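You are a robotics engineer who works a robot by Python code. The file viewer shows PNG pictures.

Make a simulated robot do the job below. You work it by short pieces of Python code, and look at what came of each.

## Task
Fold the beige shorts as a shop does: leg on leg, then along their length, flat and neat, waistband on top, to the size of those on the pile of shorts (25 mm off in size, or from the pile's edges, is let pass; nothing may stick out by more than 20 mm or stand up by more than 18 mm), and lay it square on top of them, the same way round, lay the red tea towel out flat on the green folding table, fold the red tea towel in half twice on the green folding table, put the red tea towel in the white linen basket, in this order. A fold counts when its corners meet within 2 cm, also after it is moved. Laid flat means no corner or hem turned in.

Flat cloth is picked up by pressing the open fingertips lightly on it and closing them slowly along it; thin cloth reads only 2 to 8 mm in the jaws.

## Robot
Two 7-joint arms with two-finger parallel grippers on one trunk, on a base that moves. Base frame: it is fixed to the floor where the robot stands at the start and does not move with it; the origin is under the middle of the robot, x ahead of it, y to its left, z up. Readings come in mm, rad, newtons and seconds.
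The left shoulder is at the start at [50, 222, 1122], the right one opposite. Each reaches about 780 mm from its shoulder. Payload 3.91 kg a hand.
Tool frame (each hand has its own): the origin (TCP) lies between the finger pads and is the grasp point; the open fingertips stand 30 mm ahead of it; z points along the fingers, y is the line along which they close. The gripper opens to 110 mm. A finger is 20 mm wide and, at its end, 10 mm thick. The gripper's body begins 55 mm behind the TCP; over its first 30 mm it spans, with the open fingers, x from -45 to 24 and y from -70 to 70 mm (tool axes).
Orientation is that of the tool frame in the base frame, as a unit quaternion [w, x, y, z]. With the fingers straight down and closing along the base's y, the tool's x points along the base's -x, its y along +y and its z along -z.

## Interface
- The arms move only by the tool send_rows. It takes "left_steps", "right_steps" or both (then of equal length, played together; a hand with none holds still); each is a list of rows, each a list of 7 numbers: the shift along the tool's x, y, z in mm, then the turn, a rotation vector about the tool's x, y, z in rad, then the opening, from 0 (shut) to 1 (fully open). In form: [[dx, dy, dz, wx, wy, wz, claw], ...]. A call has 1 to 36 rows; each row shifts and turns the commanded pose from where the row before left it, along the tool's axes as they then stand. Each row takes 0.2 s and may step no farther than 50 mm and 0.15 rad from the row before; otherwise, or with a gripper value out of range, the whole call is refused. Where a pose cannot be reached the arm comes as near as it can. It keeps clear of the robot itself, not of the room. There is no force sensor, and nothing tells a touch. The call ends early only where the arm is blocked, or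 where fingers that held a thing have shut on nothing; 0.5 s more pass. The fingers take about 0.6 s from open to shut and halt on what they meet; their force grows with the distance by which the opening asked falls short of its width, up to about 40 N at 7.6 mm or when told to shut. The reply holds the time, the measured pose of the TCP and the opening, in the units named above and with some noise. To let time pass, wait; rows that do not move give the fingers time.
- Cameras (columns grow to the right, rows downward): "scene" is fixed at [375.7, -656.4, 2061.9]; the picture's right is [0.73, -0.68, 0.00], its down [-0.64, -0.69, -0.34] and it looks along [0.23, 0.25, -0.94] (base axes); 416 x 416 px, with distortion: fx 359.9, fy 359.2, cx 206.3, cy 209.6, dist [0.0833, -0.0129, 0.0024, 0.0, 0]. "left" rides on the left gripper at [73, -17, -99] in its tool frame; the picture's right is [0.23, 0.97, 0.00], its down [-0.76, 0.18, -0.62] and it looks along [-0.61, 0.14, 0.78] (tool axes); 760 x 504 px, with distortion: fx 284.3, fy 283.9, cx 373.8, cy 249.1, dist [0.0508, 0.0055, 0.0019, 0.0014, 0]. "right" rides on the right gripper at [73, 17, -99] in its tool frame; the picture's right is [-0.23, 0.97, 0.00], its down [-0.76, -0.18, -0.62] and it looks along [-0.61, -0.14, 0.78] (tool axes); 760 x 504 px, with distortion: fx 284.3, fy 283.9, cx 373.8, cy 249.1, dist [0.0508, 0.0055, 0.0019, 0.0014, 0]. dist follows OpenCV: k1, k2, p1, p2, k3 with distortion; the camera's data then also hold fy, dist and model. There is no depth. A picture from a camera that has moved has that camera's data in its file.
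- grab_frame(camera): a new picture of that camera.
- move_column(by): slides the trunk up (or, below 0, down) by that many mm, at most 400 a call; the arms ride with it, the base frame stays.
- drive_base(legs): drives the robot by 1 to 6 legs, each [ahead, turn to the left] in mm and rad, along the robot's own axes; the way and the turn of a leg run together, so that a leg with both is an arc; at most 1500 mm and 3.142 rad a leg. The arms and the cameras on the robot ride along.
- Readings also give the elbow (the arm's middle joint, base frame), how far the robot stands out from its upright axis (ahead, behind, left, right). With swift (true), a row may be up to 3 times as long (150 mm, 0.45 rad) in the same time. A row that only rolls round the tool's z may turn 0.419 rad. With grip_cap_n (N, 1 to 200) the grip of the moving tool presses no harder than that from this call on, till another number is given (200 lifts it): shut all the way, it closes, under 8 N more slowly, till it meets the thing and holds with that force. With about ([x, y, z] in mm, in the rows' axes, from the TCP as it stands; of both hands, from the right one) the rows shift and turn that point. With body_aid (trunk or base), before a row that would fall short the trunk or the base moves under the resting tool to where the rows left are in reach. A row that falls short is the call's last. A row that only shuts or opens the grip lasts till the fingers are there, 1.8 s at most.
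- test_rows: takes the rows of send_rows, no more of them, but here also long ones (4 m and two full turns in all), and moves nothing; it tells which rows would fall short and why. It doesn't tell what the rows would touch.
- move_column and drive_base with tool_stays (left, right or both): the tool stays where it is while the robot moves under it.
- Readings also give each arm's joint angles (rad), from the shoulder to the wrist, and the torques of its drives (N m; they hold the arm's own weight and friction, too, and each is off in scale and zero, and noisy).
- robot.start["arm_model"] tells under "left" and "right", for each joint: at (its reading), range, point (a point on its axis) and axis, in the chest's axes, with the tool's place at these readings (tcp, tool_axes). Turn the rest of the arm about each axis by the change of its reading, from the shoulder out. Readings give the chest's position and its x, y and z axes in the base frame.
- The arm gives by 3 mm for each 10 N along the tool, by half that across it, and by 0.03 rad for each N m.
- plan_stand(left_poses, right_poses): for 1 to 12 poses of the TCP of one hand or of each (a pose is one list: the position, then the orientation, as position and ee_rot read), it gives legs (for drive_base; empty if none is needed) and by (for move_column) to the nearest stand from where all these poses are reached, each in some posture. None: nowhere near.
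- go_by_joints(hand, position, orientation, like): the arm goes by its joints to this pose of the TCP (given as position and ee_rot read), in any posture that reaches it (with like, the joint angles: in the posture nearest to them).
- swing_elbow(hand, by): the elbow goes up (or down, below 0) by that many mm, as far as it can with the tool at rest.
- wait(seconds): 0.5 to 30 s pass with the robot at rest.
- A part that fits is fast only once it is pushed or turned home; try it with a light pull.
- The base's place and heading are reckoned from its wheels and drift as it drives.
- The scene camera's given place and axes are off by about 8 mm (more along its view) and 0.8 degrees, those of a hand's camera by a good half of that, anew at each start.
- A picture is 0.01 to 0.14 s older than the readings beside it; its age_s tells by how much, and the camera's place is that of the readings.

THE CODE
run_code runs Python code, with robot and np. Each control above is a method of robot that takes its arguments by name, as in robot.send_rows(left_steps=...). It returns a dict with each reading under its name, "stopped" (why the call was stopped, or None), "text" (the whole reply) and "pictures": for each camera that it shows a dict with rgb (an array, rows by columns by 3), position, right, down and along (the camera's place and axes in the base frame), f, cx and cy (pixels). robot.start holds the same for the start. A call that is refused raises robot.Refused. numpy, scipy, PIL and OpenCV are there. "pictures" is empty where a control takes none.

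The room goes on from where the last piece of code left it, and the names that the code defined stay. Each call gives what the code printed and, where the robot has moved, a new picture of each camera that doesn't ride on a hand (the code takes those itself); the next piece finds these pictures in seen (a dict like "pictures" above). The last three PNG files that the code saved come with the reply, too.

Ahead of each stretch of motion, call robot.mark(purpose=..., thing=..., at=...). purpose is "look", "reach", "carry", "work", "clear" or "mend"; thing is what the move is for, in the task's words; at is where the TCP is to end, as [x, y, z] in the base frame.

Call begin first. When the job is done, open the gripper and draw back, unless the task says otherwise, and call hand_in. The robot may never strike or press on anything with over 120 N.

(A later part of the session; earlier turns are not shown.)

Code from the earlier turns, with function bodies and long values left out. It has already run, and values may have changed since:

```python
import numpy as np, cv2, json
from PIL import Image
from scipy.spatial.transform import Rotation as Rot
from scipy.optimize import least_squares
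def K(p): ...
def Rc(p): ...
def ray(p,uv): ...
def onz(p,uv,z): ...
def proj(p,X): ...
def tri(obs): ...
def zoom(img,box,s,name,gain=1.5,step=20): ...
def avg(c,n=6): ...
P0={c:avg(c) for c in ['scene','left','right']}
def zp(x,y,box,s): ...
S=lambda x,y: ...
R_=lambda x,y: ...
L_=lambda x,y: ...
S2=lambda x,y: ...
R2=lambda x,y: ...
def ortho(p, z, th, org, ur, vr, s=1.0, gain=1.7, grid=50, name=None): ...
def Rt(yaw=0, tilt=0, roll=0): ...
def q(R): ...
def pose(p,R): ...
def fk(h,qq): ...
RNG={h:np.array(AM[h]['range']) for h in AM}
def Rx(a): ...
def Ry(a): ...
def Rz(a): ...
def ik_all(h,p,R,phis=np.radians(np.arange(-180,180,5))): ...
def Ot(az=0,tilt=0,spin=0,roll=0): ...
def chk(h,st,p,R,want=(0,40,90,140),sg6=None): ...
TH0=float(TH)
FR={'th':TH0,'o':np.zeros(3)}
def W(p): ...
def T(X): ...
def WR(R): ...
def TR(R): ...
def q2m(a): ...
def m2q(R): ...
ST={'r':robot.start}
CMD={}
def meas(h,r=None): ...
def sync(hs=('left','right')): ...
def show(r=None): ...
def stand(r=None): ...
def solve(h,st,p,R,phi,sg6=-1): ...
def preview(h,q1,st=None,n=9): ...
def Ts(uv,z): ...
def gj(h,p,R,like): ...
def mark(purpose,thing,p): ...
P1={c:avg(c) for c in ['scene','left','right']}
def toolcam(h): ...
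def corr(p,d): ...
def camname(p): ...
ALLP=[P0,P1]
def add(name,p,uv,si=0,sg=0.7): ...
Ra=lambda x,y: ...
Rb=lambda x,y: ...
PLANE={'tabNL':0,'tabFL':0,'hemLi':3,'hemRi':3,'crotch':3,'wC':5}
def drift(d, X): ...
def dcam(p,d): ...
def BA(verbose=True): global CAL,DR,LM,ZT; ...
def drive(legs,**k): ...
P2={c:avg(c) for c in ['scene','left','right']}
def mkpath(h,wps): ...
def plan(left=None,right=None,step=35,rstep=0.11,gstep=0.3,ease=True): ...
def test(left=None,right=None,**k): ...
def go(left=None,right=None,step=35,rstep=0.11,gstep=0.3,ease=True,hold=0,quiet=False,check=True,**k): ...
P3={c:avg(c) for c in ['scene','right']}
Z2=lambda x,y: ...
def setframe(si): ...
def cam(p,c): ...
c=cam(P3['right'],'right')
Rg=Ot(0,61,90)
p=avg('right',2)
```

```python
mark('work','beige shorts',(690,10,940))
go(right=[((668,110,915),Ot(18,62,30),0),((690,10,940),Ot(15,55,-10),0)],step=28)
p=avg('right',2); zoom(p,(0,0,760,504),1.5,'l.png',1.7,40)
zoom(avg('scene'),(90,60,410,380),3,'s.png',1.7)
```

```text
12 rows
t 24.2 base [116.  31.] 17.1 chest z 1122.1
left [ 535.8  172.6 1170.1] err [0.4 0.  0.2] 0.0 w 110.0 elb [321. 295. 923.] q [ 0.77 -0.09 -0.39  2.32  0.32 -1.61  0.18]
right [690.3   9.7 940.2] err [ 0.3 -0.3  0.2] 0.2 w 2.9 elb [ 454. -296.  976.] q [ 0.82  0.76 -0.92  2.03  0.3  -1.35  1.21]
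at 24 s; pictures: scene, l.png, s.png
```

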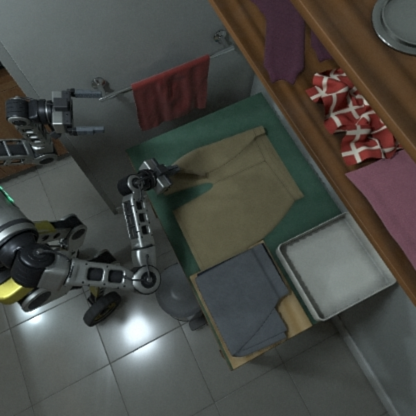

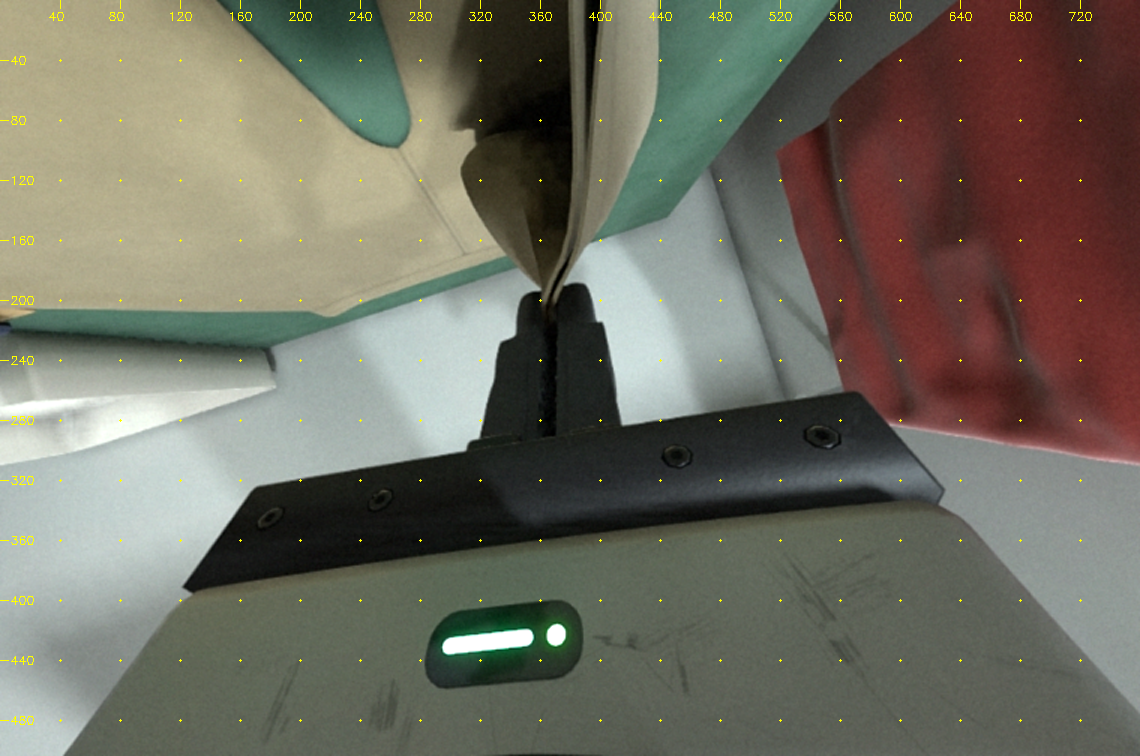

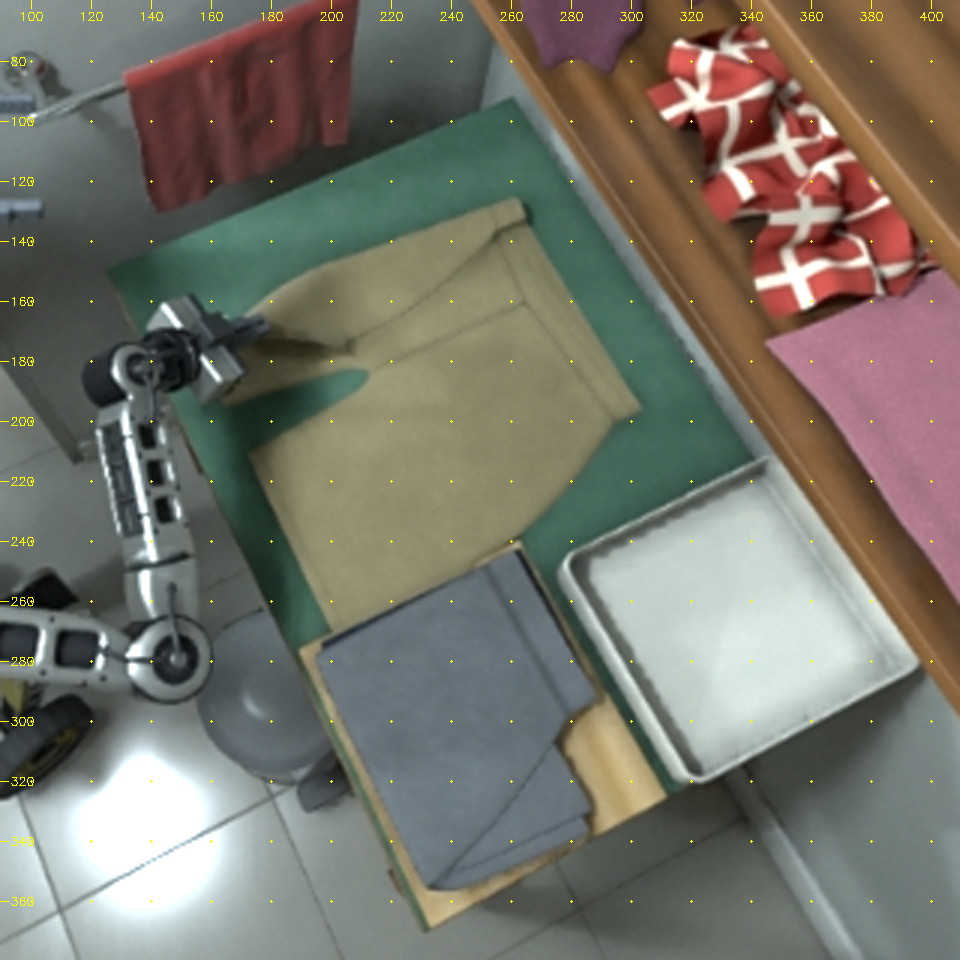

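```python
def sc(name='s.png',z=None,ur=(540,1240),vr=(-700,320),s=1.25,gain=1.7,n=6):
    p=cam(avg('scene',n),'scene'); ortho(p,ZT+3 if z is None else z,0,(0,0),ur,vr,s,gain,50,name); return p
def hc(h,name=None,s=1.5,gain=1.7):
    p=avg(h,2); zoom(p,(0,0,760,504),s,name or h[0]+'.png',gain,40); return cam(p,h)
mark('work','beige shorts',(680,-200,925))
go(right=[((688,-100,945),Ot(5,55,-30),0),((680,-200,925),Ot(-5,56,-50),0)],step=28)
hc('right'); sc();
```

```text
10 rows
t 27.0 base [116.  31.] 17.1 chest z 1123.5
left [ 535.9  172.6 1169.9] err [0.5 0.  0. ] 0.0 w 110.0 elb [320. 295. 924.] q [ 0.77 -0.09 -0.39  2.32  0.31 -1.61  0.18]
right [ 680.9 -199.2  925.1] err [0.9 0.8 0.1] 0.3 w 2.9 elb [ 356. -420. 1035.] q [ 0.28  1.27 -0.48  2.18  0.31 -1.2   2.16]
at 27 s; pictures: scene, r.png, s.png
```

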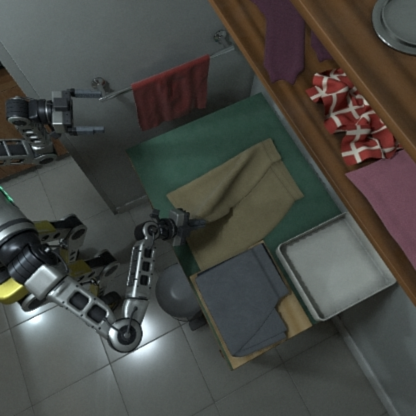

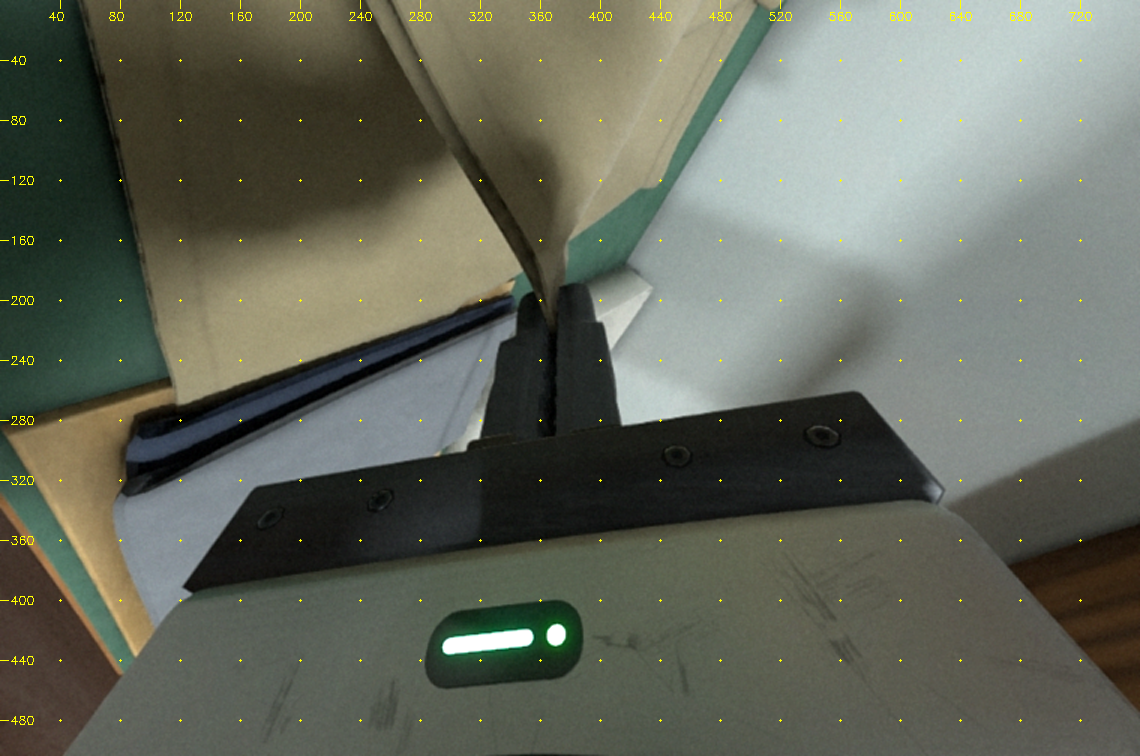

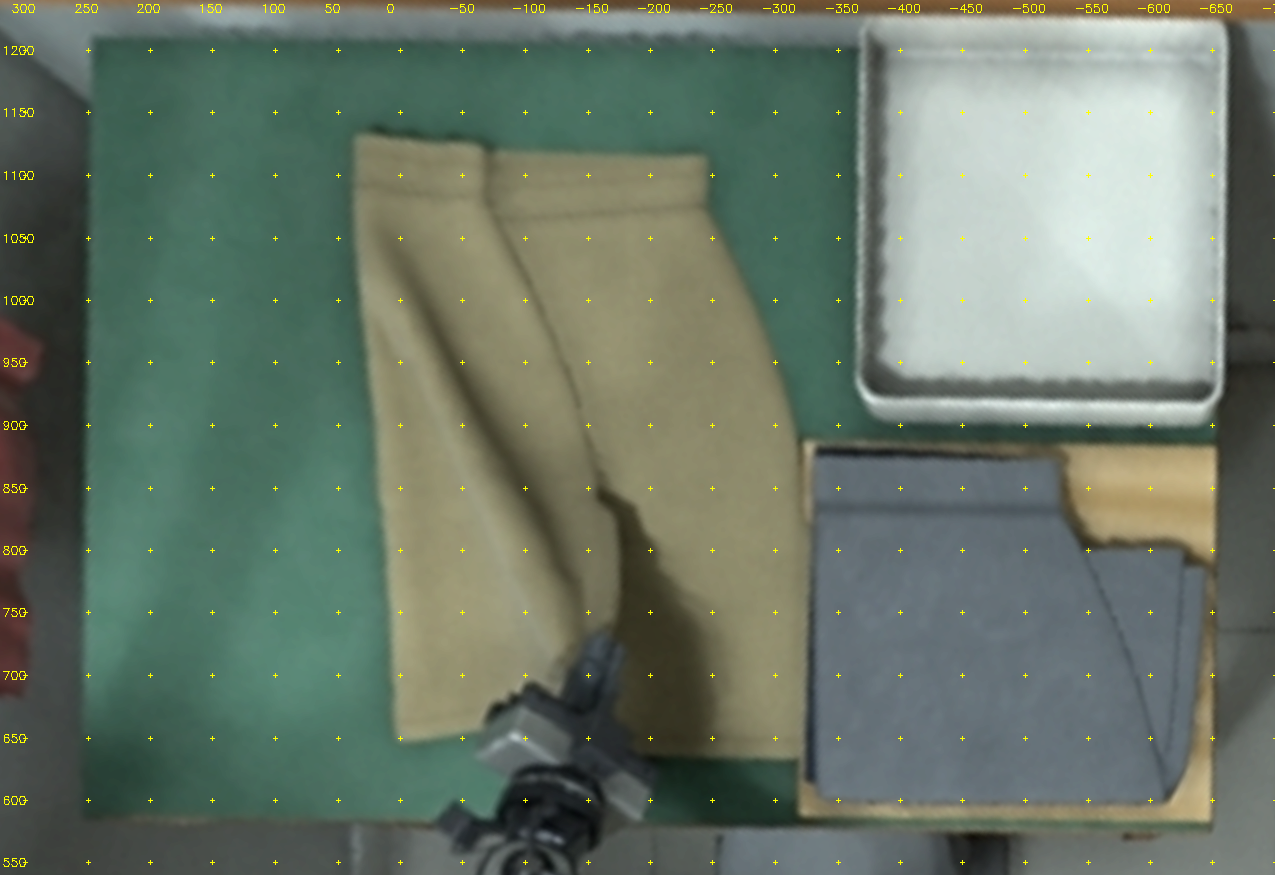

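```python
wp=[((660,-280,885),Ot(-8,58,-62),0),((636,-330,835),Ot(-8,60,-75),0)]
test(right=wp,step=20)
mark('work','beige shorts',wp[-1][0])
go(right=wp,step=20)
hc('right'); sc();
```

```text
10 rows: every row is in reach
10 rows
t 30.4 base [116.  31.] 17.1 chest z 1123.2
left [ 535.2  173.6 1170.1] err [-0.2  1.   0.2] 0.1 w 110.0 elb [320. 295. 924.] q [ 0.77 -0.09 -0.39  2.32  0.32 -1.61  0.18]
right [ 637.9 -327.1  841. ] err [1.9 2.9 6. ] 1.3 w 2.8 elb [ 192. -373.  915.] q [-0.52  0.66  0.44  2.04  0.22 -0.73  1.95]
at 31 s; pictures: scene, r.png, s.png
```

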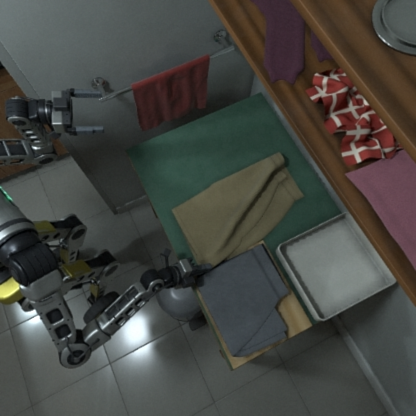

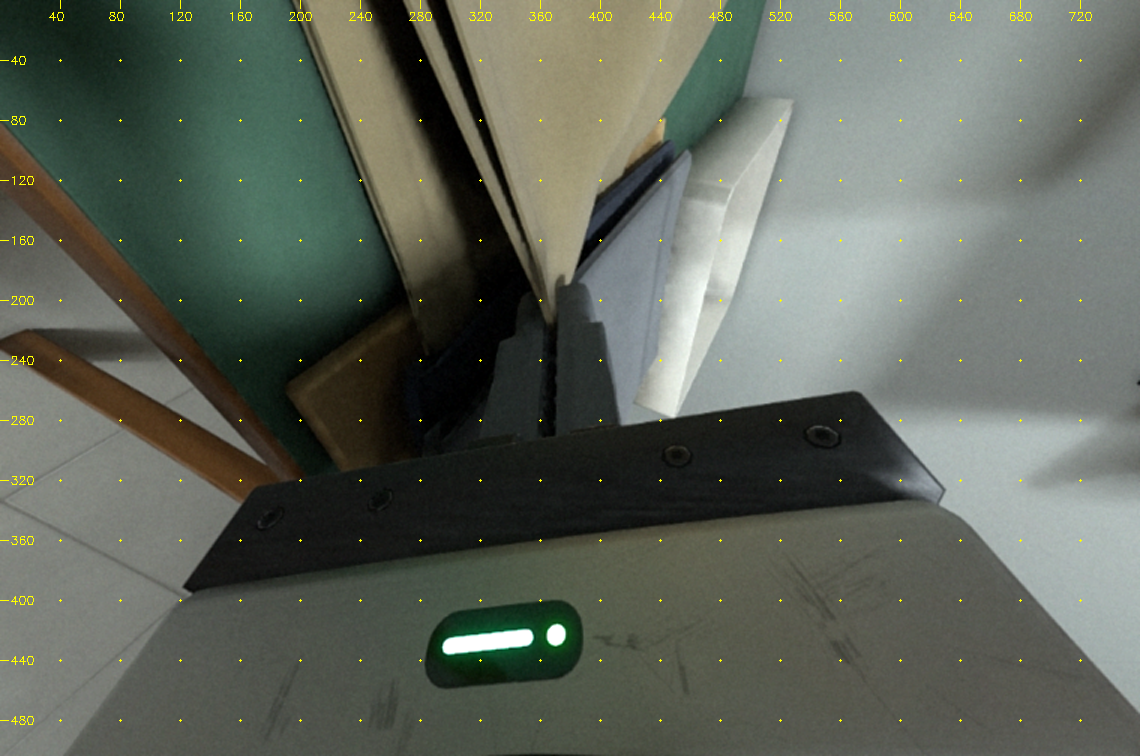

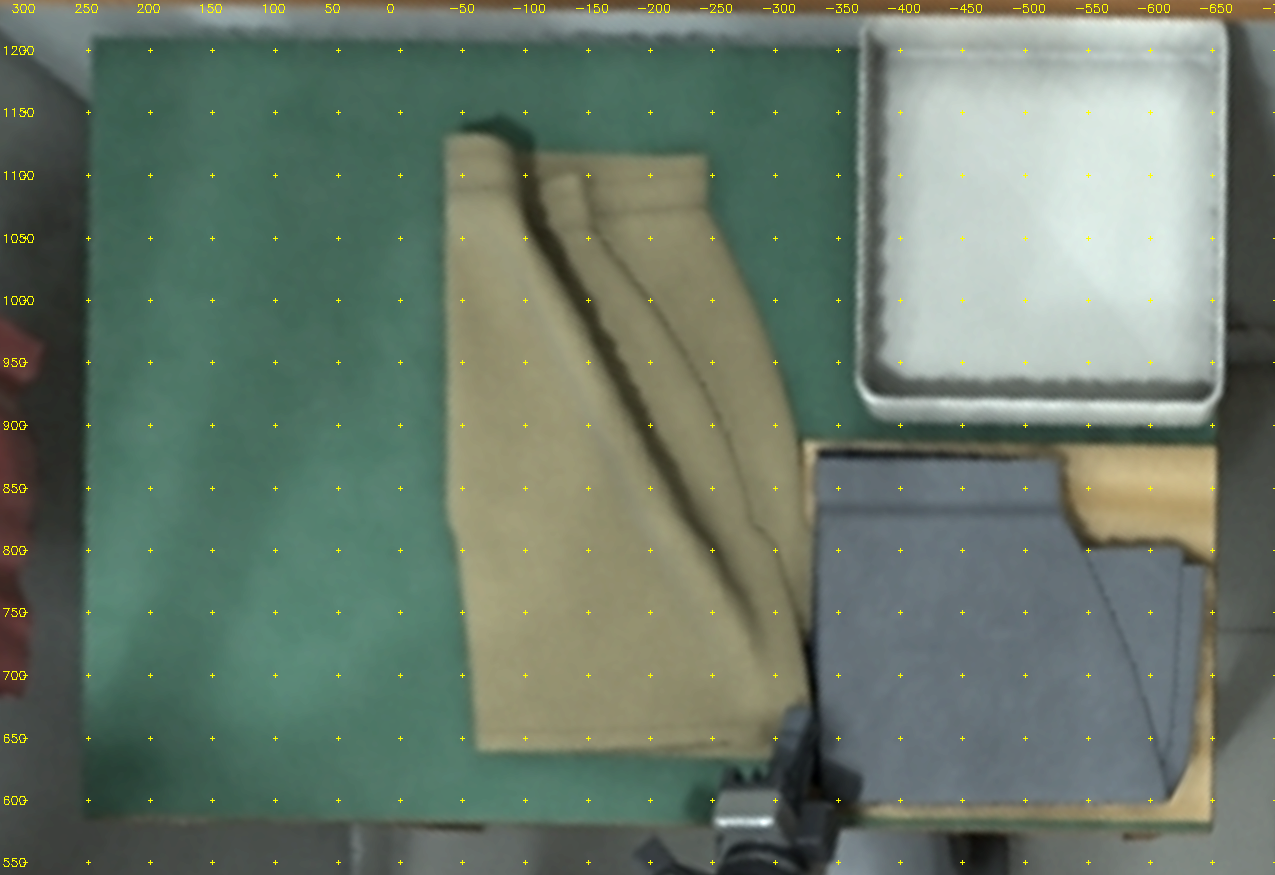

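```python
R_e=Ot(-8,60,-75)
mark('clear','beige shorts',(560,-325,900))
go(right=[((637,-332,846),R_e,0.0)],quiet=True)
go(right=[((635,-332,853),R_e,0.16)],hold=1)
go(right=[((595,-328,868),R_e,0.2),((560,-325,900),Ot(-8,55,-55),0.3)],step=25)
hc('right'); sc();
```

```text
2 rows
t 32.5 base [116.  31.] 17.1 chest z 1122.1
left [ 535.8  172.6 1170. ] err [0.4 0.  0.1] 0.0 w 110.0 elb [321. 295. 923.] q [ 0.77 -0.09 -0.39  2.32  0.32 -1.61  0.18]
right [ 635.4 -332.1  852.9] err [ 0.4 -0.1 -0.1] 0.1 w 17.9 elb [ 194. -383.  924.] q [-0.55  0.7   0.47  2.08  0.26 -0.78  1.96]
6 rows
t 34.8 base [116.  31.] 17.1 chest z 1123.5
left [ 535.7  172.6 1170.1] err [ 0.3 -0.   0.2] 0.0 w 110.0 elb [320. 295. 924.] q [ 0.77 -0.09 -0.39  2.32  0.31 -1.61  0.18]
right [ 559.9 -325.4  899.8] err [-0.1 -0.4 -0.2] 0.3 w 31.9 elb [ 138. -405.  977.] q [-0.9   0.71  0.76  2.39  0.43 -0.93  1.68]
at 35 s; pictures: scene, r.png, s.png
```

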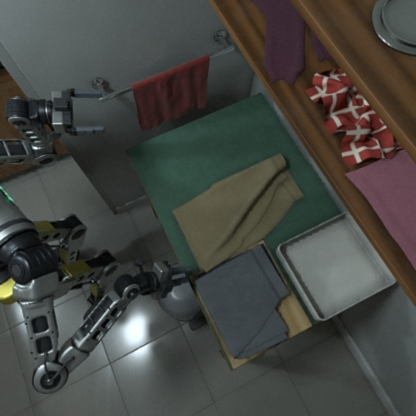

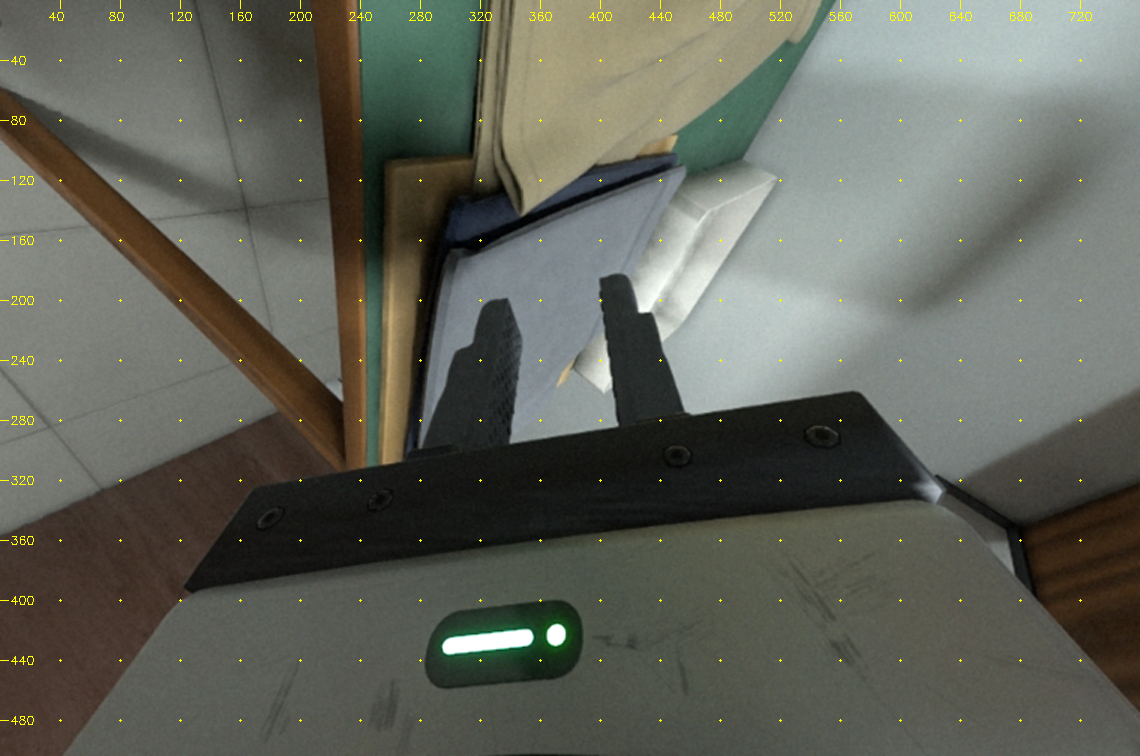

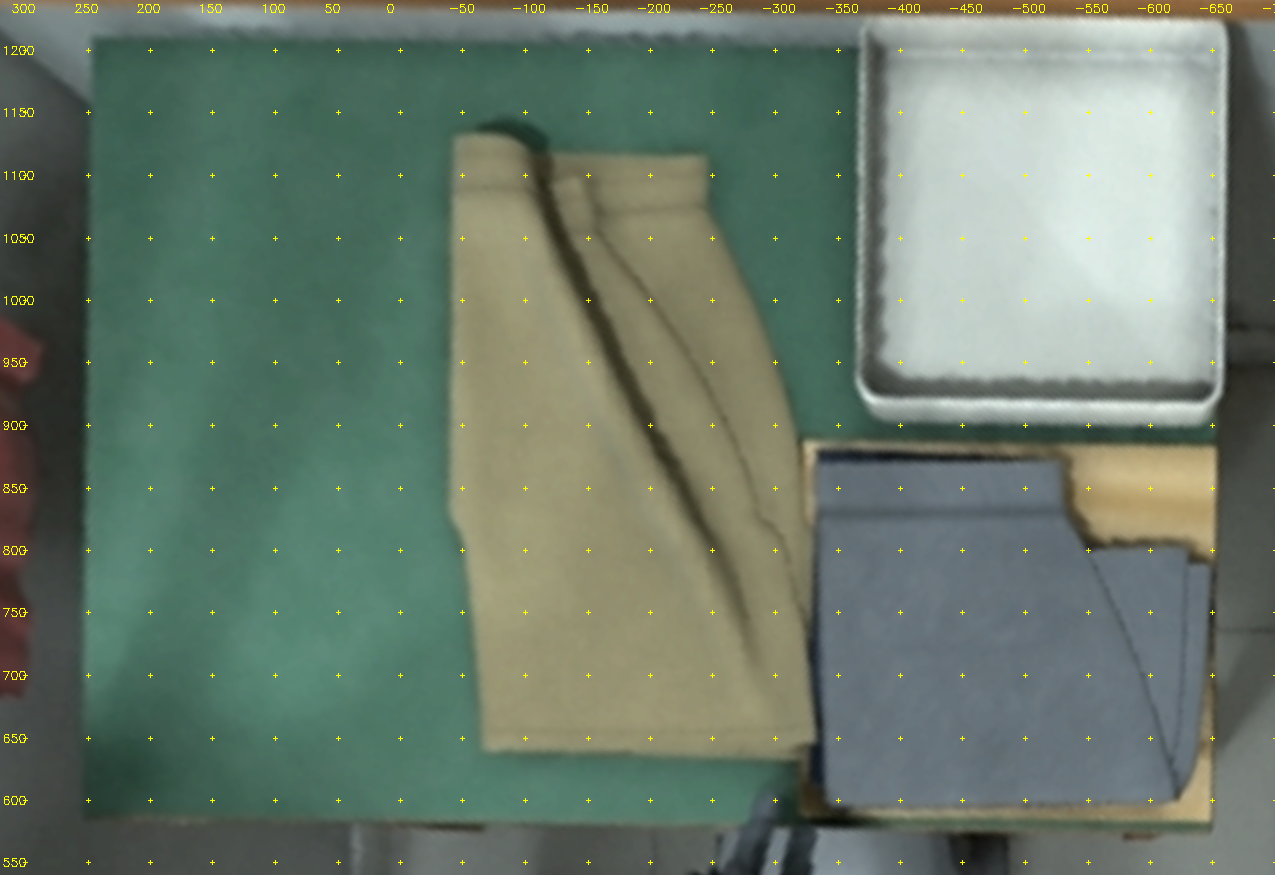

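```python
mark('reach','beige shorts',(660,-340,1170))
drive([[250,-1.09]])
P4={c:avg(c) for c in ['scene','left','right']}; ALLP.append(P4)
zoom(P4['scene'],(20,100,300,416),4,'s.png',1.9)
zoom(P4['right'],(0,0,760,504),1.5,'r.png',1.7,40)
st=stand()
chk('left',st,(1075,-140,815),Ot(-10,30),sg6='-',want=(0,40))
chk('left',st,(1095,-235,820),Ot(-15,38),sg6='-',want=(0,40))
chk('left',st,(1000,-120,960),Ot(-15,30),sg6='-',want=(0,40));
```

```text
STOPPED stopped in leg 1: the robot was blocked; the commanded pose is now the measured one
t 43.2 base [265.  28.] -22.7 chest z 1123.4
left [ 678.8 -133.4 1170.2] err [0. 0. 0.] 0.0 w 110.0 elb [592.  99. 924.] q [ 0.77 -0.09 -0.39  2.32  0.32 -1.61  0.18]
right [ 377.8 -531.1  899.9] err [0. 0. 0.] 0.0 w 31.9 elb [   3. -321.  977.] q [-0.9   0.71  0.76  2.39  0.43 -0.93  1.68]
left (np.float64(269.82336398169156), np.float64(28.2727688805336), np.float64(-22.742153138618104), np.float64(1123.4)) (1075, -140, 815) d=685
left (np.float64(269.82336398169156), np.float64(28.2727688805336), np.float64(-22.742153138618104), np.float64(1123.4)) (1095, -235, 820) d=731
left (np.float64(269.82336398169156), np.float64(28.2727688805336), np.float64(-22.742153138618104), np.float64(1123.4)) (1000, -120, 960) d=593
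at 43 s; pictures: scene, s.png, r.png
```

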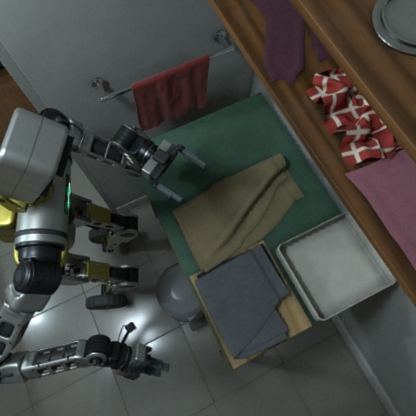

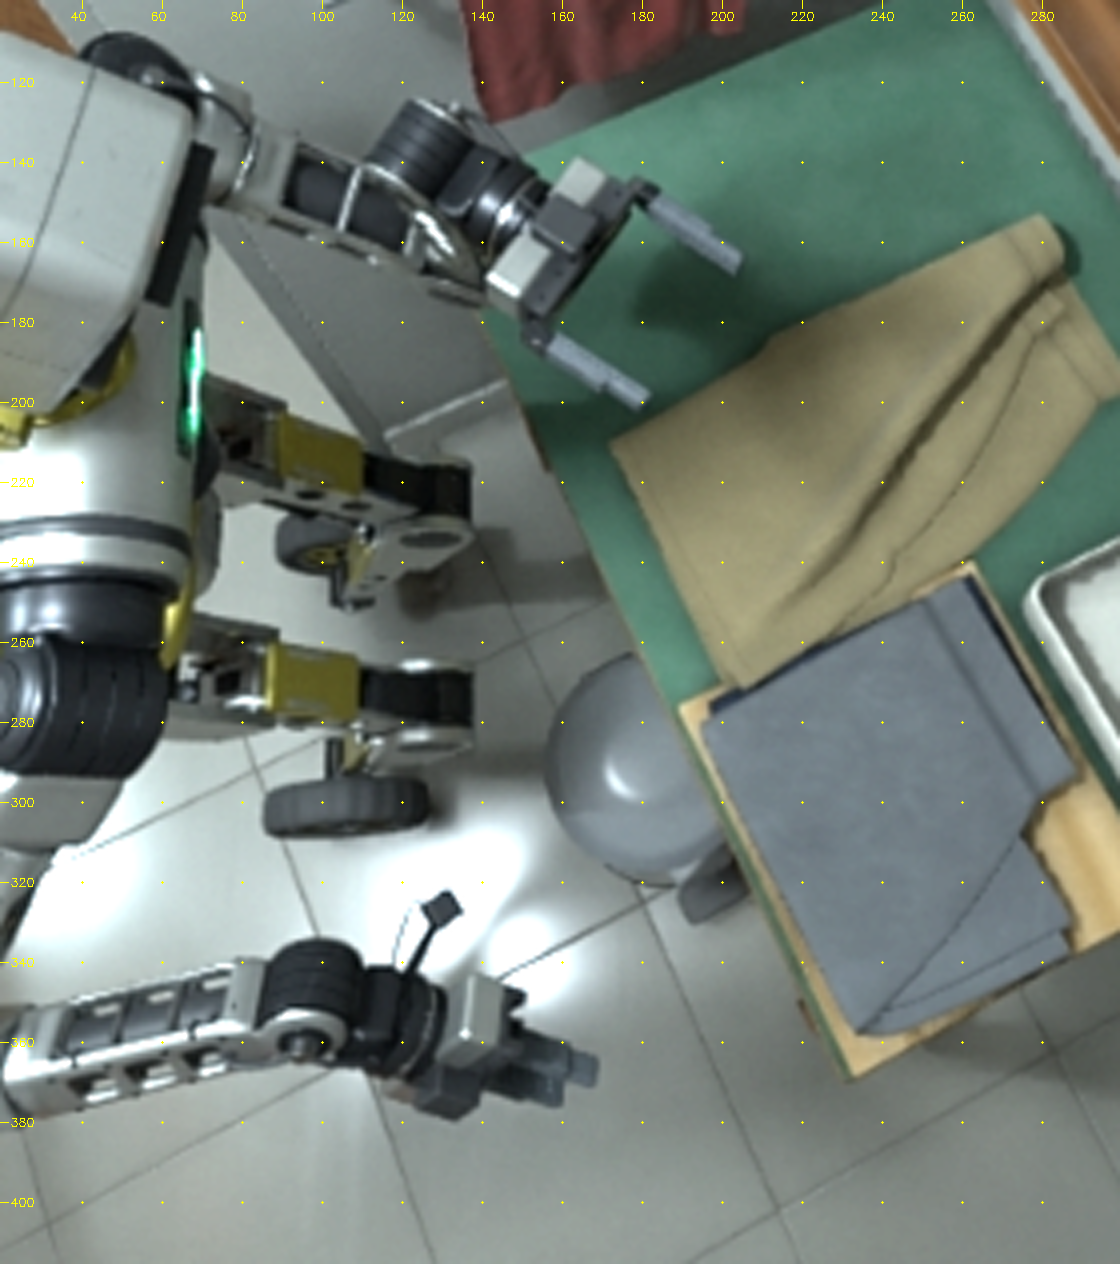

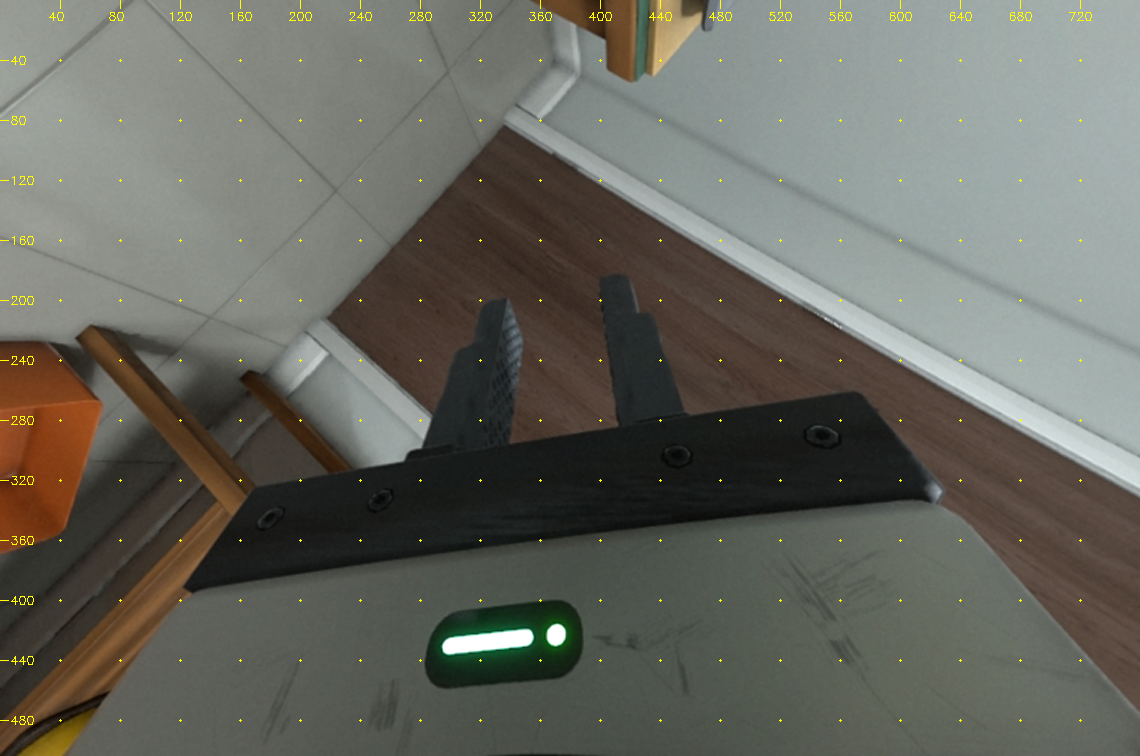

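```python
print(ST['r']['text'])
c=cam(P4['right'],'right')
for n,uv in [('leg1',(56,220)),('leg2',(165,250)),('door1',(337,82)),('door2',(213,214)),('orange',(20,230)),('boardcorner',(432,50))]: print(n,onz(c,uv,0).round())
print('board NR', onz(c,(433,51),782).round())
s=cam(P4['scene'],'scene')
print('wheel R',onz(s,(106,300),100).round(),'wheel L',onz(s,(97,235),100).round())
print('pred',[ (Rz(np.radians(-22.7))@[-40,y,0]+[269.8,28.3,100]).round() for y in(-170,170)])
print('knees',onz(s,(137,226),470).round(),onz(s,(137,275),470).round())
rr=ST['r']
for h in ['left','right']:
    p,R=meas(h); print(h,proj(s,[T(p+R@[0,sy*(rr[h+'_grip_width']/2+5),30]) for sy in(1,-1)]))
zoom(P4['left'],(0,0,760,504),1.5,'l.png',1.7,40)
zoom(P4['scene'],(0,30,200,330),4,'s.png',1.9)
```

```text
clock: 43.2
left_position: [615.7, -316.3, 1170.2]
left_ee_rot: [0.511, 0.467, 0.608, -0.39]
left_grip_width: 110.0
left_joint angles: [0.77, -0.086, -0.389, 2.316, 0.316, -1.611, 0.176]
left_joint torques: [10.37, -3.43, 2.22, 2.5, -0.34, 1.4, -0.2]
left_elbow: [596.0, -69.1, 924.0]
right_position: [216.4, -615.3, 899.9]
right_ee_rot: [0.459, 0.765, 0.451, -0.036]
right_grip_width: 31.9
right_joint angles: [-0.899, 0.707, 0.759, 2.393, 0.429, -0.93, 1.676]
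right_joint torques: [0.27, 4.07, 3.83, 5.56, -0.55, 0.55, 0.12]
right_elbow: [-86.0, -310.0, 977.0]
trunk travel left (down, up): [-365.0, 117.0]
robot x, y, heading: [263.0, -47.2, -0.677]
stands out: [500.0, 290.0, 290.0, 500.0]
chest position: [267.3, -47.9, 1123.4]
chest axes: [[0.7796, -0.6263, -0.0004], [0.6263, 0.7796, 0.0], [0.0003, -0.0002, 1.0]]
stopped in leg 1: the robot was blocked; the commanded pose is now the measured one
leg1 [  -55. -1053.     0.]
leg2 [  -61. -1394.     0.]
door1 [  967. -1472.     0.]
door2 [  155. -1449.    -0.]
orange [ -107. -1015.     0.]
boardcorner [ 1700. -1897.     0.]
board NR [ 587. -655.  782.]
wheel R [ 175. -114.  100.] wheel L [261. 240. 100.]
pred [array([ 167., -113.,  100.]), array([299., 201., 100.])]
knees [490.  50. 470.] [ 401. -157.  470.]
left [[203.715 165.523]
 [180.267 199.756]]
right [[167.645 368.507]
 [159.227 373.8  ]]
at 43 s; pictures: l.png, s.png
```

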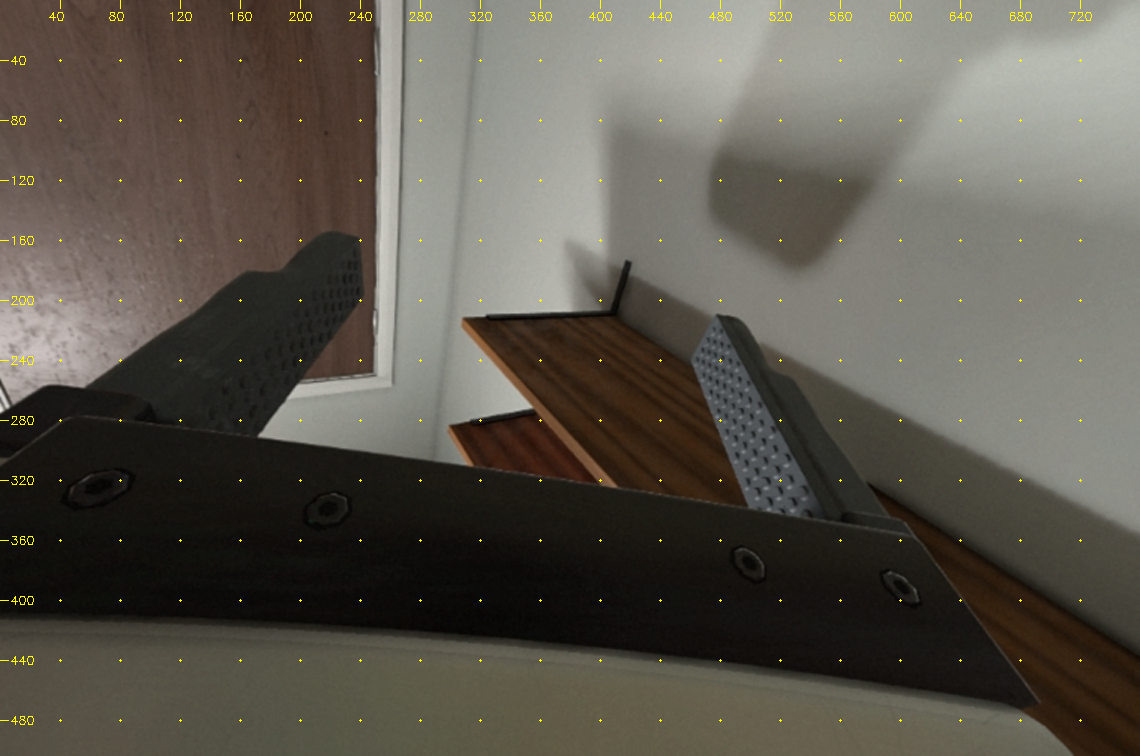

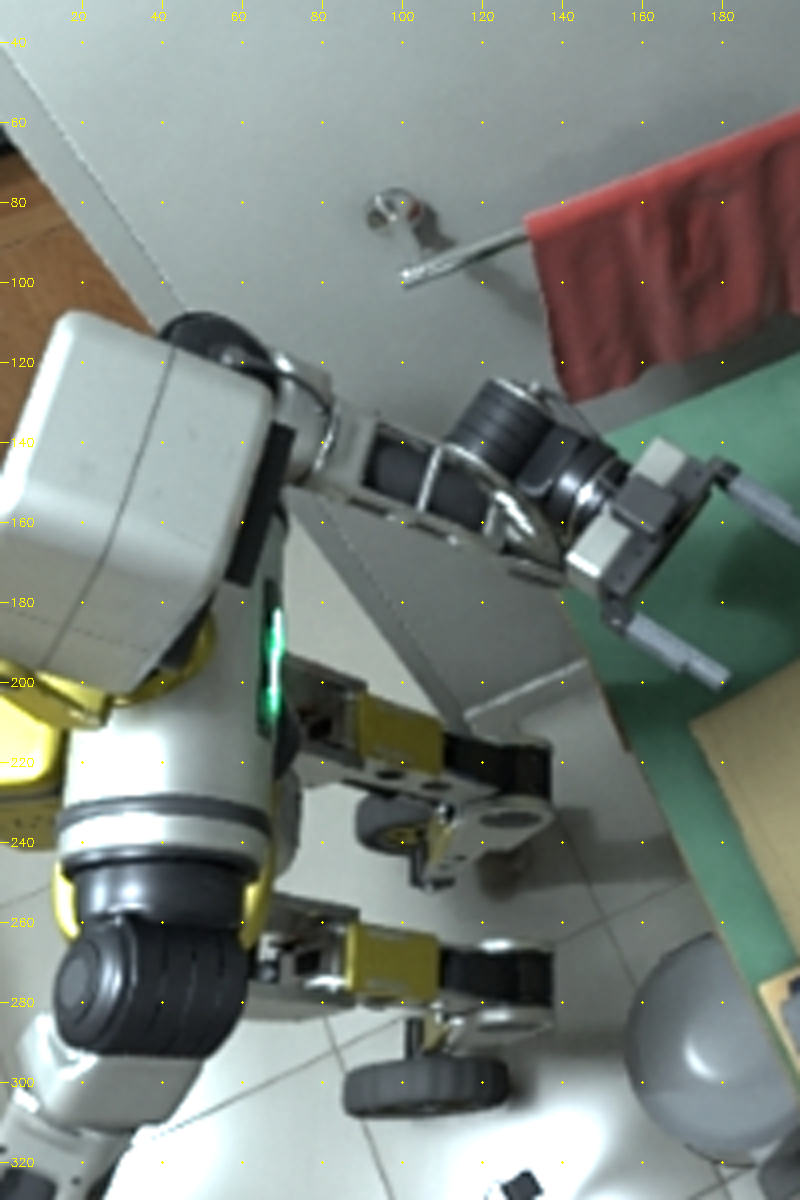

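```python
def shift(a,b,box):
    x0,y0,x1,y1=box; A=cv2.cvtColor(a['rgb'],cv2.COLOR_RGB2GRAY).astype(np.float32); B=cv2.cvtColor(b['rgb'],cv2.COLOR_RGB2GRAY).astype(np.float32)
    M=np.eye(2,3,dtype=np.float32)
    cc,M=cv2.findTransformECC(A[y0:y1,x0:x1],B[y0:y1,x0:x1],M,cv2.MOTION_TRANSLATION,(3,100,1e-6),None,1); return round(cc,3),M[:,2]
for n,bx in [('bin',(150,265,178,320)),('pedal',(185,314,205,335)),('table far',(235,85,262,112)),('basket',(290,240,380,325)),('board',(220,358,245,375))]: print(n,shift(P0['scene'],P4['scene'],bx))
print('bin rim',[onz(s,uv,350).round() for uv in [(155.5,292),(176,263),(182,321),(162,272),(164,312)]])
x=ST['r']['robot x, y, heading']
for (u,v,t,az) in [(1080,-140,30,0),(1080,-140,45,-20),(1100,-235,45,-20),(1000,-140,0,0),(1000,0,0,0),(1000,-300,0,0),(1000,-500,0,0),(900,-300,0,0),(1050,-510,20,0)]:
  for h in ['left','right']:
    r=robot.plan_stand(**{h+'_poses':[[float(a) for a in W((u,v,815))]+m2q(WR(Ot(az,t)))]})
    if r['legs'] is None: print(u,v,t,h,None); continue
    px,py,th=x
    for d,a in r['legs']:
        if abs(a)<1e-6: px+=d*np.cos(th);py+=d*np.sin(th)
        else: px+=d/a*(np.sin(th+a)-np.sin(th));py-=d/a*(np.cos(th+a)-np.cos(th))
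        th+=a
    c_=T([px,py,0]); print(u,v,t,h,c_[:2].round(),round(np.degrees(th-FR['th'])),r['by'],'bin dist',round(np.hypot(c_[0]-550,c_[1]+282)))
```

```text
bin (0.631, array([1.429, 1.595], dtype=float32))
pedal (0.958, array([0.903, 0.305], dtype=float32))
table far (0.995, array([0.015, 0.023], dtype=float32))
basket (0.984, array([0.06 , 0.061], dtype=float32))
board (0.915, array([-0.262,  0.302], dtype=float32))
bin rim [array([ 435., -240.,  350.]), array([ 578., -162.,  350.]), array([ 488., -412.,  350.]), array([ 500., -170.,  350.]), array([ 433., -339.,  350.])]
1080 -140 30 left [ 864. -874.] -8 -100.0 bin dist 670
1080 -140 30 right None
1080 -140 45 left [196.  57.] -83 -100.0 bin dist 490
1080 -140 45 right [196.  57.] 67 -100.0 bin dist 490
1100 -235 45 left [ 864. -874.] -8 -200.0 bin dist 670
1100 -235 45 right None
1000 -140 0 left [ 864. -874.] -8 -100.0 bin dist 670
1000 -140 0 right None
1000 0 0 left None
1000 0 0 right None
1000 -300 0 left [ 864. -874.] -23 -100.0 bin dist 670
1000 -300 0 right None
1000 -500 0 left [ 500. -965.] -23 0.0 bin dist 685
1000 -500 0 right [ 864. -874.] 67 0.0 bin dist 670
900 -300 0 left [ 864. -874.] -23 -100.0 bin dist 670
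900 -300 0 right None
1050 -510 20 left [ 500. -965.] -23 0.0 bin dist 685
1050 -510 20 right [ 864. -874.] 67 0.0 bin dist 670
at 43 s; pictures: scene
```

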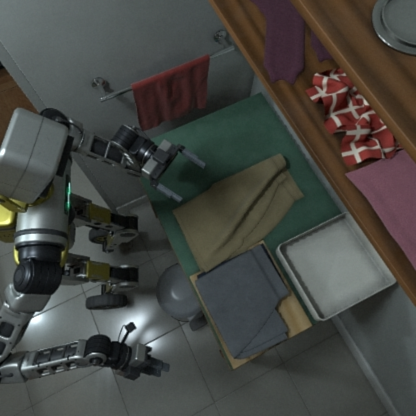

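```python
a=[]
for PP in (P0,P2,P4):
    zoom(PP['scene'],(145,250,215,340),7,'t.png',2.0,10); a.append(np.array(Image.open('t.png')))
Image.fromarray(np.hstack(a)).save('t.png')
def cam0(p,c):
    pc=corr(p,CAL[c]); o=dict(pc); M=Rz(-TH0); o['position']=M@pc['position']; o['right'],o['down'],o['along']=Rc(pc)@M.T; return o
cr,cl,cs=cam0(P0['right'],'right'),cam0(P0['left'],'left'),cam0(P0['scene'],'scene')
print('base',[onz(cr,uv,0).round() for uv in [(343,37),(375,80),(326,43),(366,48)]],[onz(cl,uv,0).round() for uv in[(277,22),(262,52)]])
for z in [300,350,400,450]:
    o=[]
    for c_,uvs in [(cr,[(298,88),(336,43),(374,92),(343,134)]),(cl,[(218,65),(155,5),(247,20),(180,45)]),(cs,[(155.5,292),(176,263),(182,321),(162,272)])]:
        X=np.array([onz(c_,uv,z)[:2] for uv in uvs]); f=least_squares(lambda p:np.hypot(*(X-p[:2]).T)-p[2],[550,-280,120]); o.append(f.x.round())
    print(z,o)
```

```text
base [array([ 425., -289.,    0.]), array([ 557., -161.,    0.]), array([ 446., -354.,    0.]), array([ 454., -201.,    0.])] [array([ 519., -166.,    0.]), array([ 638., -193.,    0.])]
300 [array([ 557., -290.,  127.]), array([ 562., -294.,  125.]), array([ 558., -288.,  139.])]
350 [array([ 548., -284.,  121.]), array([ 551., -275.,  120.]), array([ 558., -295.,  135.])]
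400 [array([ 538., -279.,  115.]), array([ 539., -255.,  114.]), array([ 557., -302.,  132.])]
450 [array([ 529., -274.,  109.]), array([ 527., -236.,  108.]), array([ 556., -309.,  128.])]
at 43 s; pictures: t.png
```

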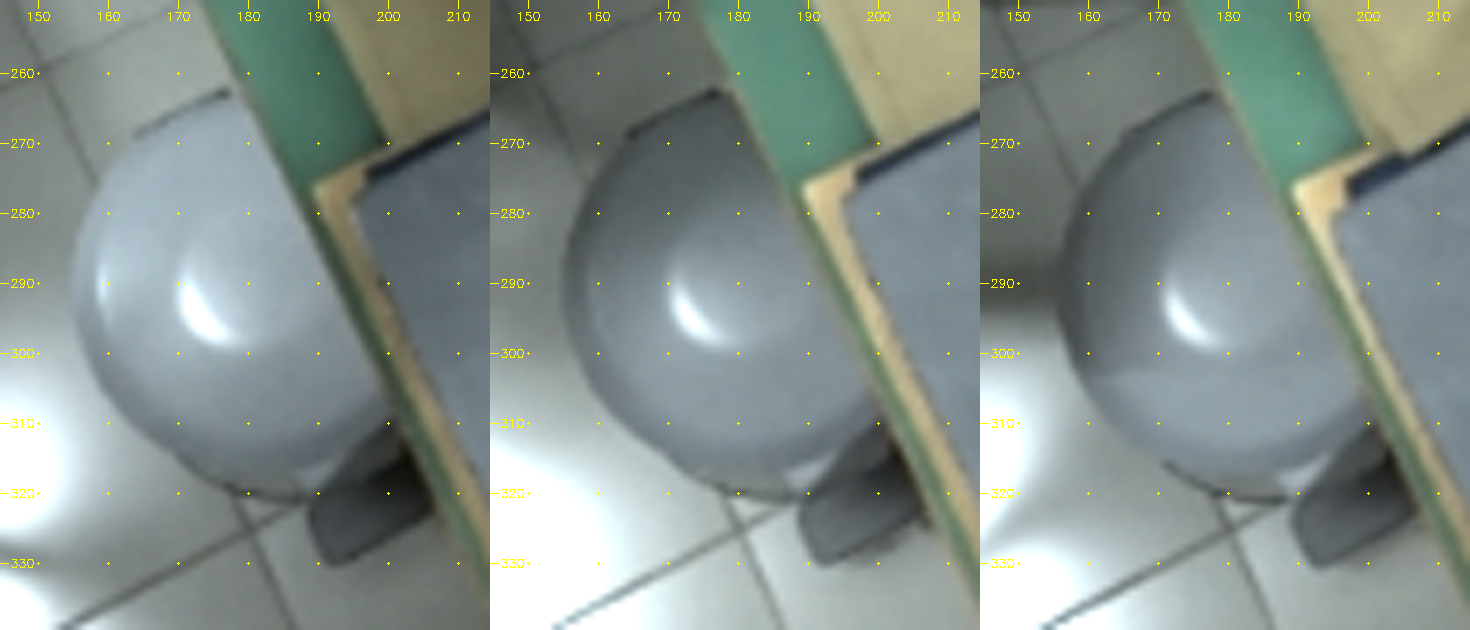

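```python
st2=(268,25,-61,1053)
chk('left',st2,(1075,-140,812),Ot(-15,35),sg6='-',want=(0,40))
chk('left',st2,(1095,-228,815),Ot(-20,42),sg6='-',want=(0,40))
chk('left',st2,(930,-110,950),Ot(-20,30),sg6='-',want=(0,40));
mark('reach','beige shorts',(500,-355,1100))
drive([[0,np.radians(-38)]])
ST['r']=robot.move_column(by=-70); sync(); show()
```

```text
left (268, 25, -61, 1053) (1075, -140, 812) d=530
     -A phi [(-150, 125)]
        at 0 [ 0.79  0.51  0.46  1.02 -0.08 -1.32  0.13] [714.  -6. 885.]
        at 40 [ 0.71  0.84 -0.12  1.02  0.44 -1.26  0.48] [750.  67. 914.]
left (268, 25, -61, 1053) (1095, -228, 815) d=568
     -A phi [(-145, 135)]
        at 0 [ 1.02  0.48  0.28  0.64 -0.13 -1.    0.19] [724. -44. 932.]
        at 40 [ 1.03  0.7  -0.39  0.64  0.39 -0.97  0.45] [750.  -5. 949.]
left (268, 25, -61, 1053) (930, -110, 950) d=396
     -A phi [(-170, -40), (45, 90)]
        at -40 [ 1.07  0.02  0.82  1.8  -0.74 -1.9  -0.51] [ 634. -134.  921.]
        at 45 [ 0.54  1.03  0.08  1.8   0.73 -1.91  0.7 ] [757. 131. 934.]
     -B phi [(90, 150)]
t 45.5 base [271.  28.] -61.3 chest z 1123.5
left [ 489.1 -353.2 1170.4] err [0. 0. 0.] 0.0 w 110.0 elb [ 565. -117.  924.] q [ 0.77 -0.09 -0.39  2.31  0.32 -1.61  0.18]
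right [   5.8 -476.2  899.7] err [0. 0. 0.] 0.0 w 31.9 elb [-156.  -79.  976.] q [-0.9   0.7   0.76  2.39  0.43 -0.93  1.67]
t 47.0 base [271.  28.] -61.3 chest z 1053.6
left [ 489.  -353.  1101.1] err [0. 0. 0.] 0.0 w 110.0 elb [ 565. -117.  855.] q [ 0.77 -0.09 -0.39  2.31  0.32 -1.61  0.18]
right [   5.6 -476.   830. ] err [0. 0. 0.] 0.0 w 31.9 elb [-158.  -78.  907.] q [-0.9   0.7   0.76  2.4   0.43 -0.93  1.67]
at 47 s; pictures: scene
```

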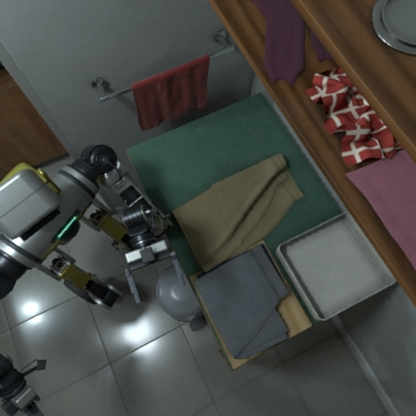

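```python
def simq(h,poses,q0=None,ch=None,sub=4):
    r=ST['r']; qq=np.array(q0 if q0 is not None else r[h+'_joint angles'],float)
    o,M=ch if ch is not None else (np.array(r['chest position']),np.array(r['chest axes']).T)
    out=[]
    for p,R,g in poses:
        pt=M.T@(p-o); Rt_=M.T@R
        for it in range(sub*3):
            pc,Rc_,Pp,A=fk(h,qq); e=np.r_[(pt-pc)/1000,Rot.from_matrix(Rt_@Rc_.T).as_rotvec()*0.2]
            J=np.vstack([np.cross(A,pc-Pp).T/1000,A.T*0.2]); free=np.ones(7,bool)
            for k in range(3):
                Jf=J*free; dq=Jf.T@np.linalg.solve(Jf@Jf.T+1e-5*np.eye(6),e*(0.4 if it<sub*2 else 1))
                bad=((qq+dq<RNG[h][:,0]+.08)&(dq<0))|((qq+dq>RNG[h][:,1]-.08)&(dq>0))
                if not (bad&free).any(): break
                free&=~bad
            qq=qq+dq
        pc,Rc_,Pp,A=fk(h,qq); out.append((qq.copy(),T(M@Pp[3]+o),T(M@Pp[5]+o),T(p),np.linalg.norm(pc-pt)))
    return out
def pre(left=None,right=None,every=3,**k):
    out,poses=plan(left,right,**k)
    for h in poses:
        s=simq(h,poses[h])
        for i in sorted(set(list(range(0,len(s),every))+[len(s)-1])): print(h[0],i,'tcp',s[i][3].round(),'wr',s[i][2].round(),'elb',s[i][1].round(),s[i][0].round(2),round(s[i][4]))
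    return test(left,right,**k)
# check the predictor on the fold just made
ch=(W((120,31,1122)),WR(Rz(np.radians(17.1))))
keep=CMD['right']; CMD['right']=(W((655,200,865)),WR(Ot(0,58,90,40)))
o_,ps_=plan(right=[((668,110,915),Ot(18,62,30),0),((690,10,940),Ot(15,55,-10),0),((688,-100,945),Ot(5,55,-30),0),((680,-200,925),Ot(-5,56,-50),0),((660,-280,885),Ot(-8,58,-62),0),((636,-330,835),Ot(-8,60,-75),0)])
for x in simq('right',ps_['right'],[0.98,0.28,-1.44,1.61,-0.13,-1.23,0.65],ch)[::3]: print(x[3].round(),x[1].round(),x[0].round(2))
CMD['right']=keep
wp=[((800,-290,1090),Ot(-42,70,0),0.8),((1020,-150,930),Ot(-18,30,0),0.5)]
pre(left=wp,step=42);
```

```text
[658. 181. 877.] [ 486. -170.  963.] [ 0.98  0.33 -1.41  1.67 -0.1  -1.26  0.67]
[670.  99. 919.] [ 482. -237.  973.] [ 0.94  0.55 -1.22  1.92  0.06 -1.35  0.79]
[680.  56. 932.] [ 471. -265.  971.] [ 0.88  0.64 -1.06  1.99  0.16 -1.37  0.99]
[690.  12. 940.] [ 456. -293.  969.] [ 0.8   0.73 -0.9   2.03  0.28 -1.37  1.18]
[690. -62. 944.] [ 426. -340.  975.] [ 0.66  0.89 -0.73  2.12  0.3  -1.37  1.45]
[ 686. -137.  942.] [ 388. -386.  992.] [ 0.46  1.06 -0.55  2.18  0.32 -1.32  1.76]
[ 679. -209.  922.] [ 348. -425. 1028.] [ 0.16  1.26 -0.36  2.19  0.29 -1.19  2.16]
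[ 653. -297.  871.] [ 314. -454. 1110.] [ 1.63  1.65 -2.21  2.13 -0.01 -0.86  2.92]
l 0 tcp [ 508. -352. 1101.] wr [ 522. -166. 1136.] elb [ 572. -116.  856.] [ 0.78 -0.07 -0.36  2.32  0.3  -1.63  0.18] 0
l 3 tcp [ 612. -338. 1099.] wr [ 569. -158. 1144.] elb [ 608. -105.  863.] [ 0.81  0.05 -0.23  2.29  0.19 -1.73  0.21] 0
l 6 tcp [ 711. -315. 1096.] wr [ 617. -160. 1151.] elb [642. -89. 872.] [ 0.84  0.17 -0.12  2.21  0.06 -1.77  0.23] 0
l 9 tcp [ 807. -288. 1089.] wr [ 674. -171. 1158.] elb [672. -74. 886.] [ 0.88  0.28 -0.05  2.05 -0.07 -1.77  0.25] 0
l 12 tcp [ 898. -245. 1050.] wr [ 771. -161. 1163.] elb [699. -58. 904.] [ 0.92  0.38  0.12  1.81 -0.01 -1.86  0.21] 0
l 15 tcp [ 981. -183.  973.] wr [ 876. -136. 1123.] elb [721. -25. 907.] [ 0.89  0.5   0.26  1.51  0.02 -1.84  0.17] 0
l 17 tcp [1020. -150.  930.] wr [ 930. -121. 1094.] elb [732. -10. 915.] [ 0.9   0.57  0.3   1.3   0.02 -1.8   0.16] 0
18 rows: every row is in reach
at 47 s; pictures: scene
```

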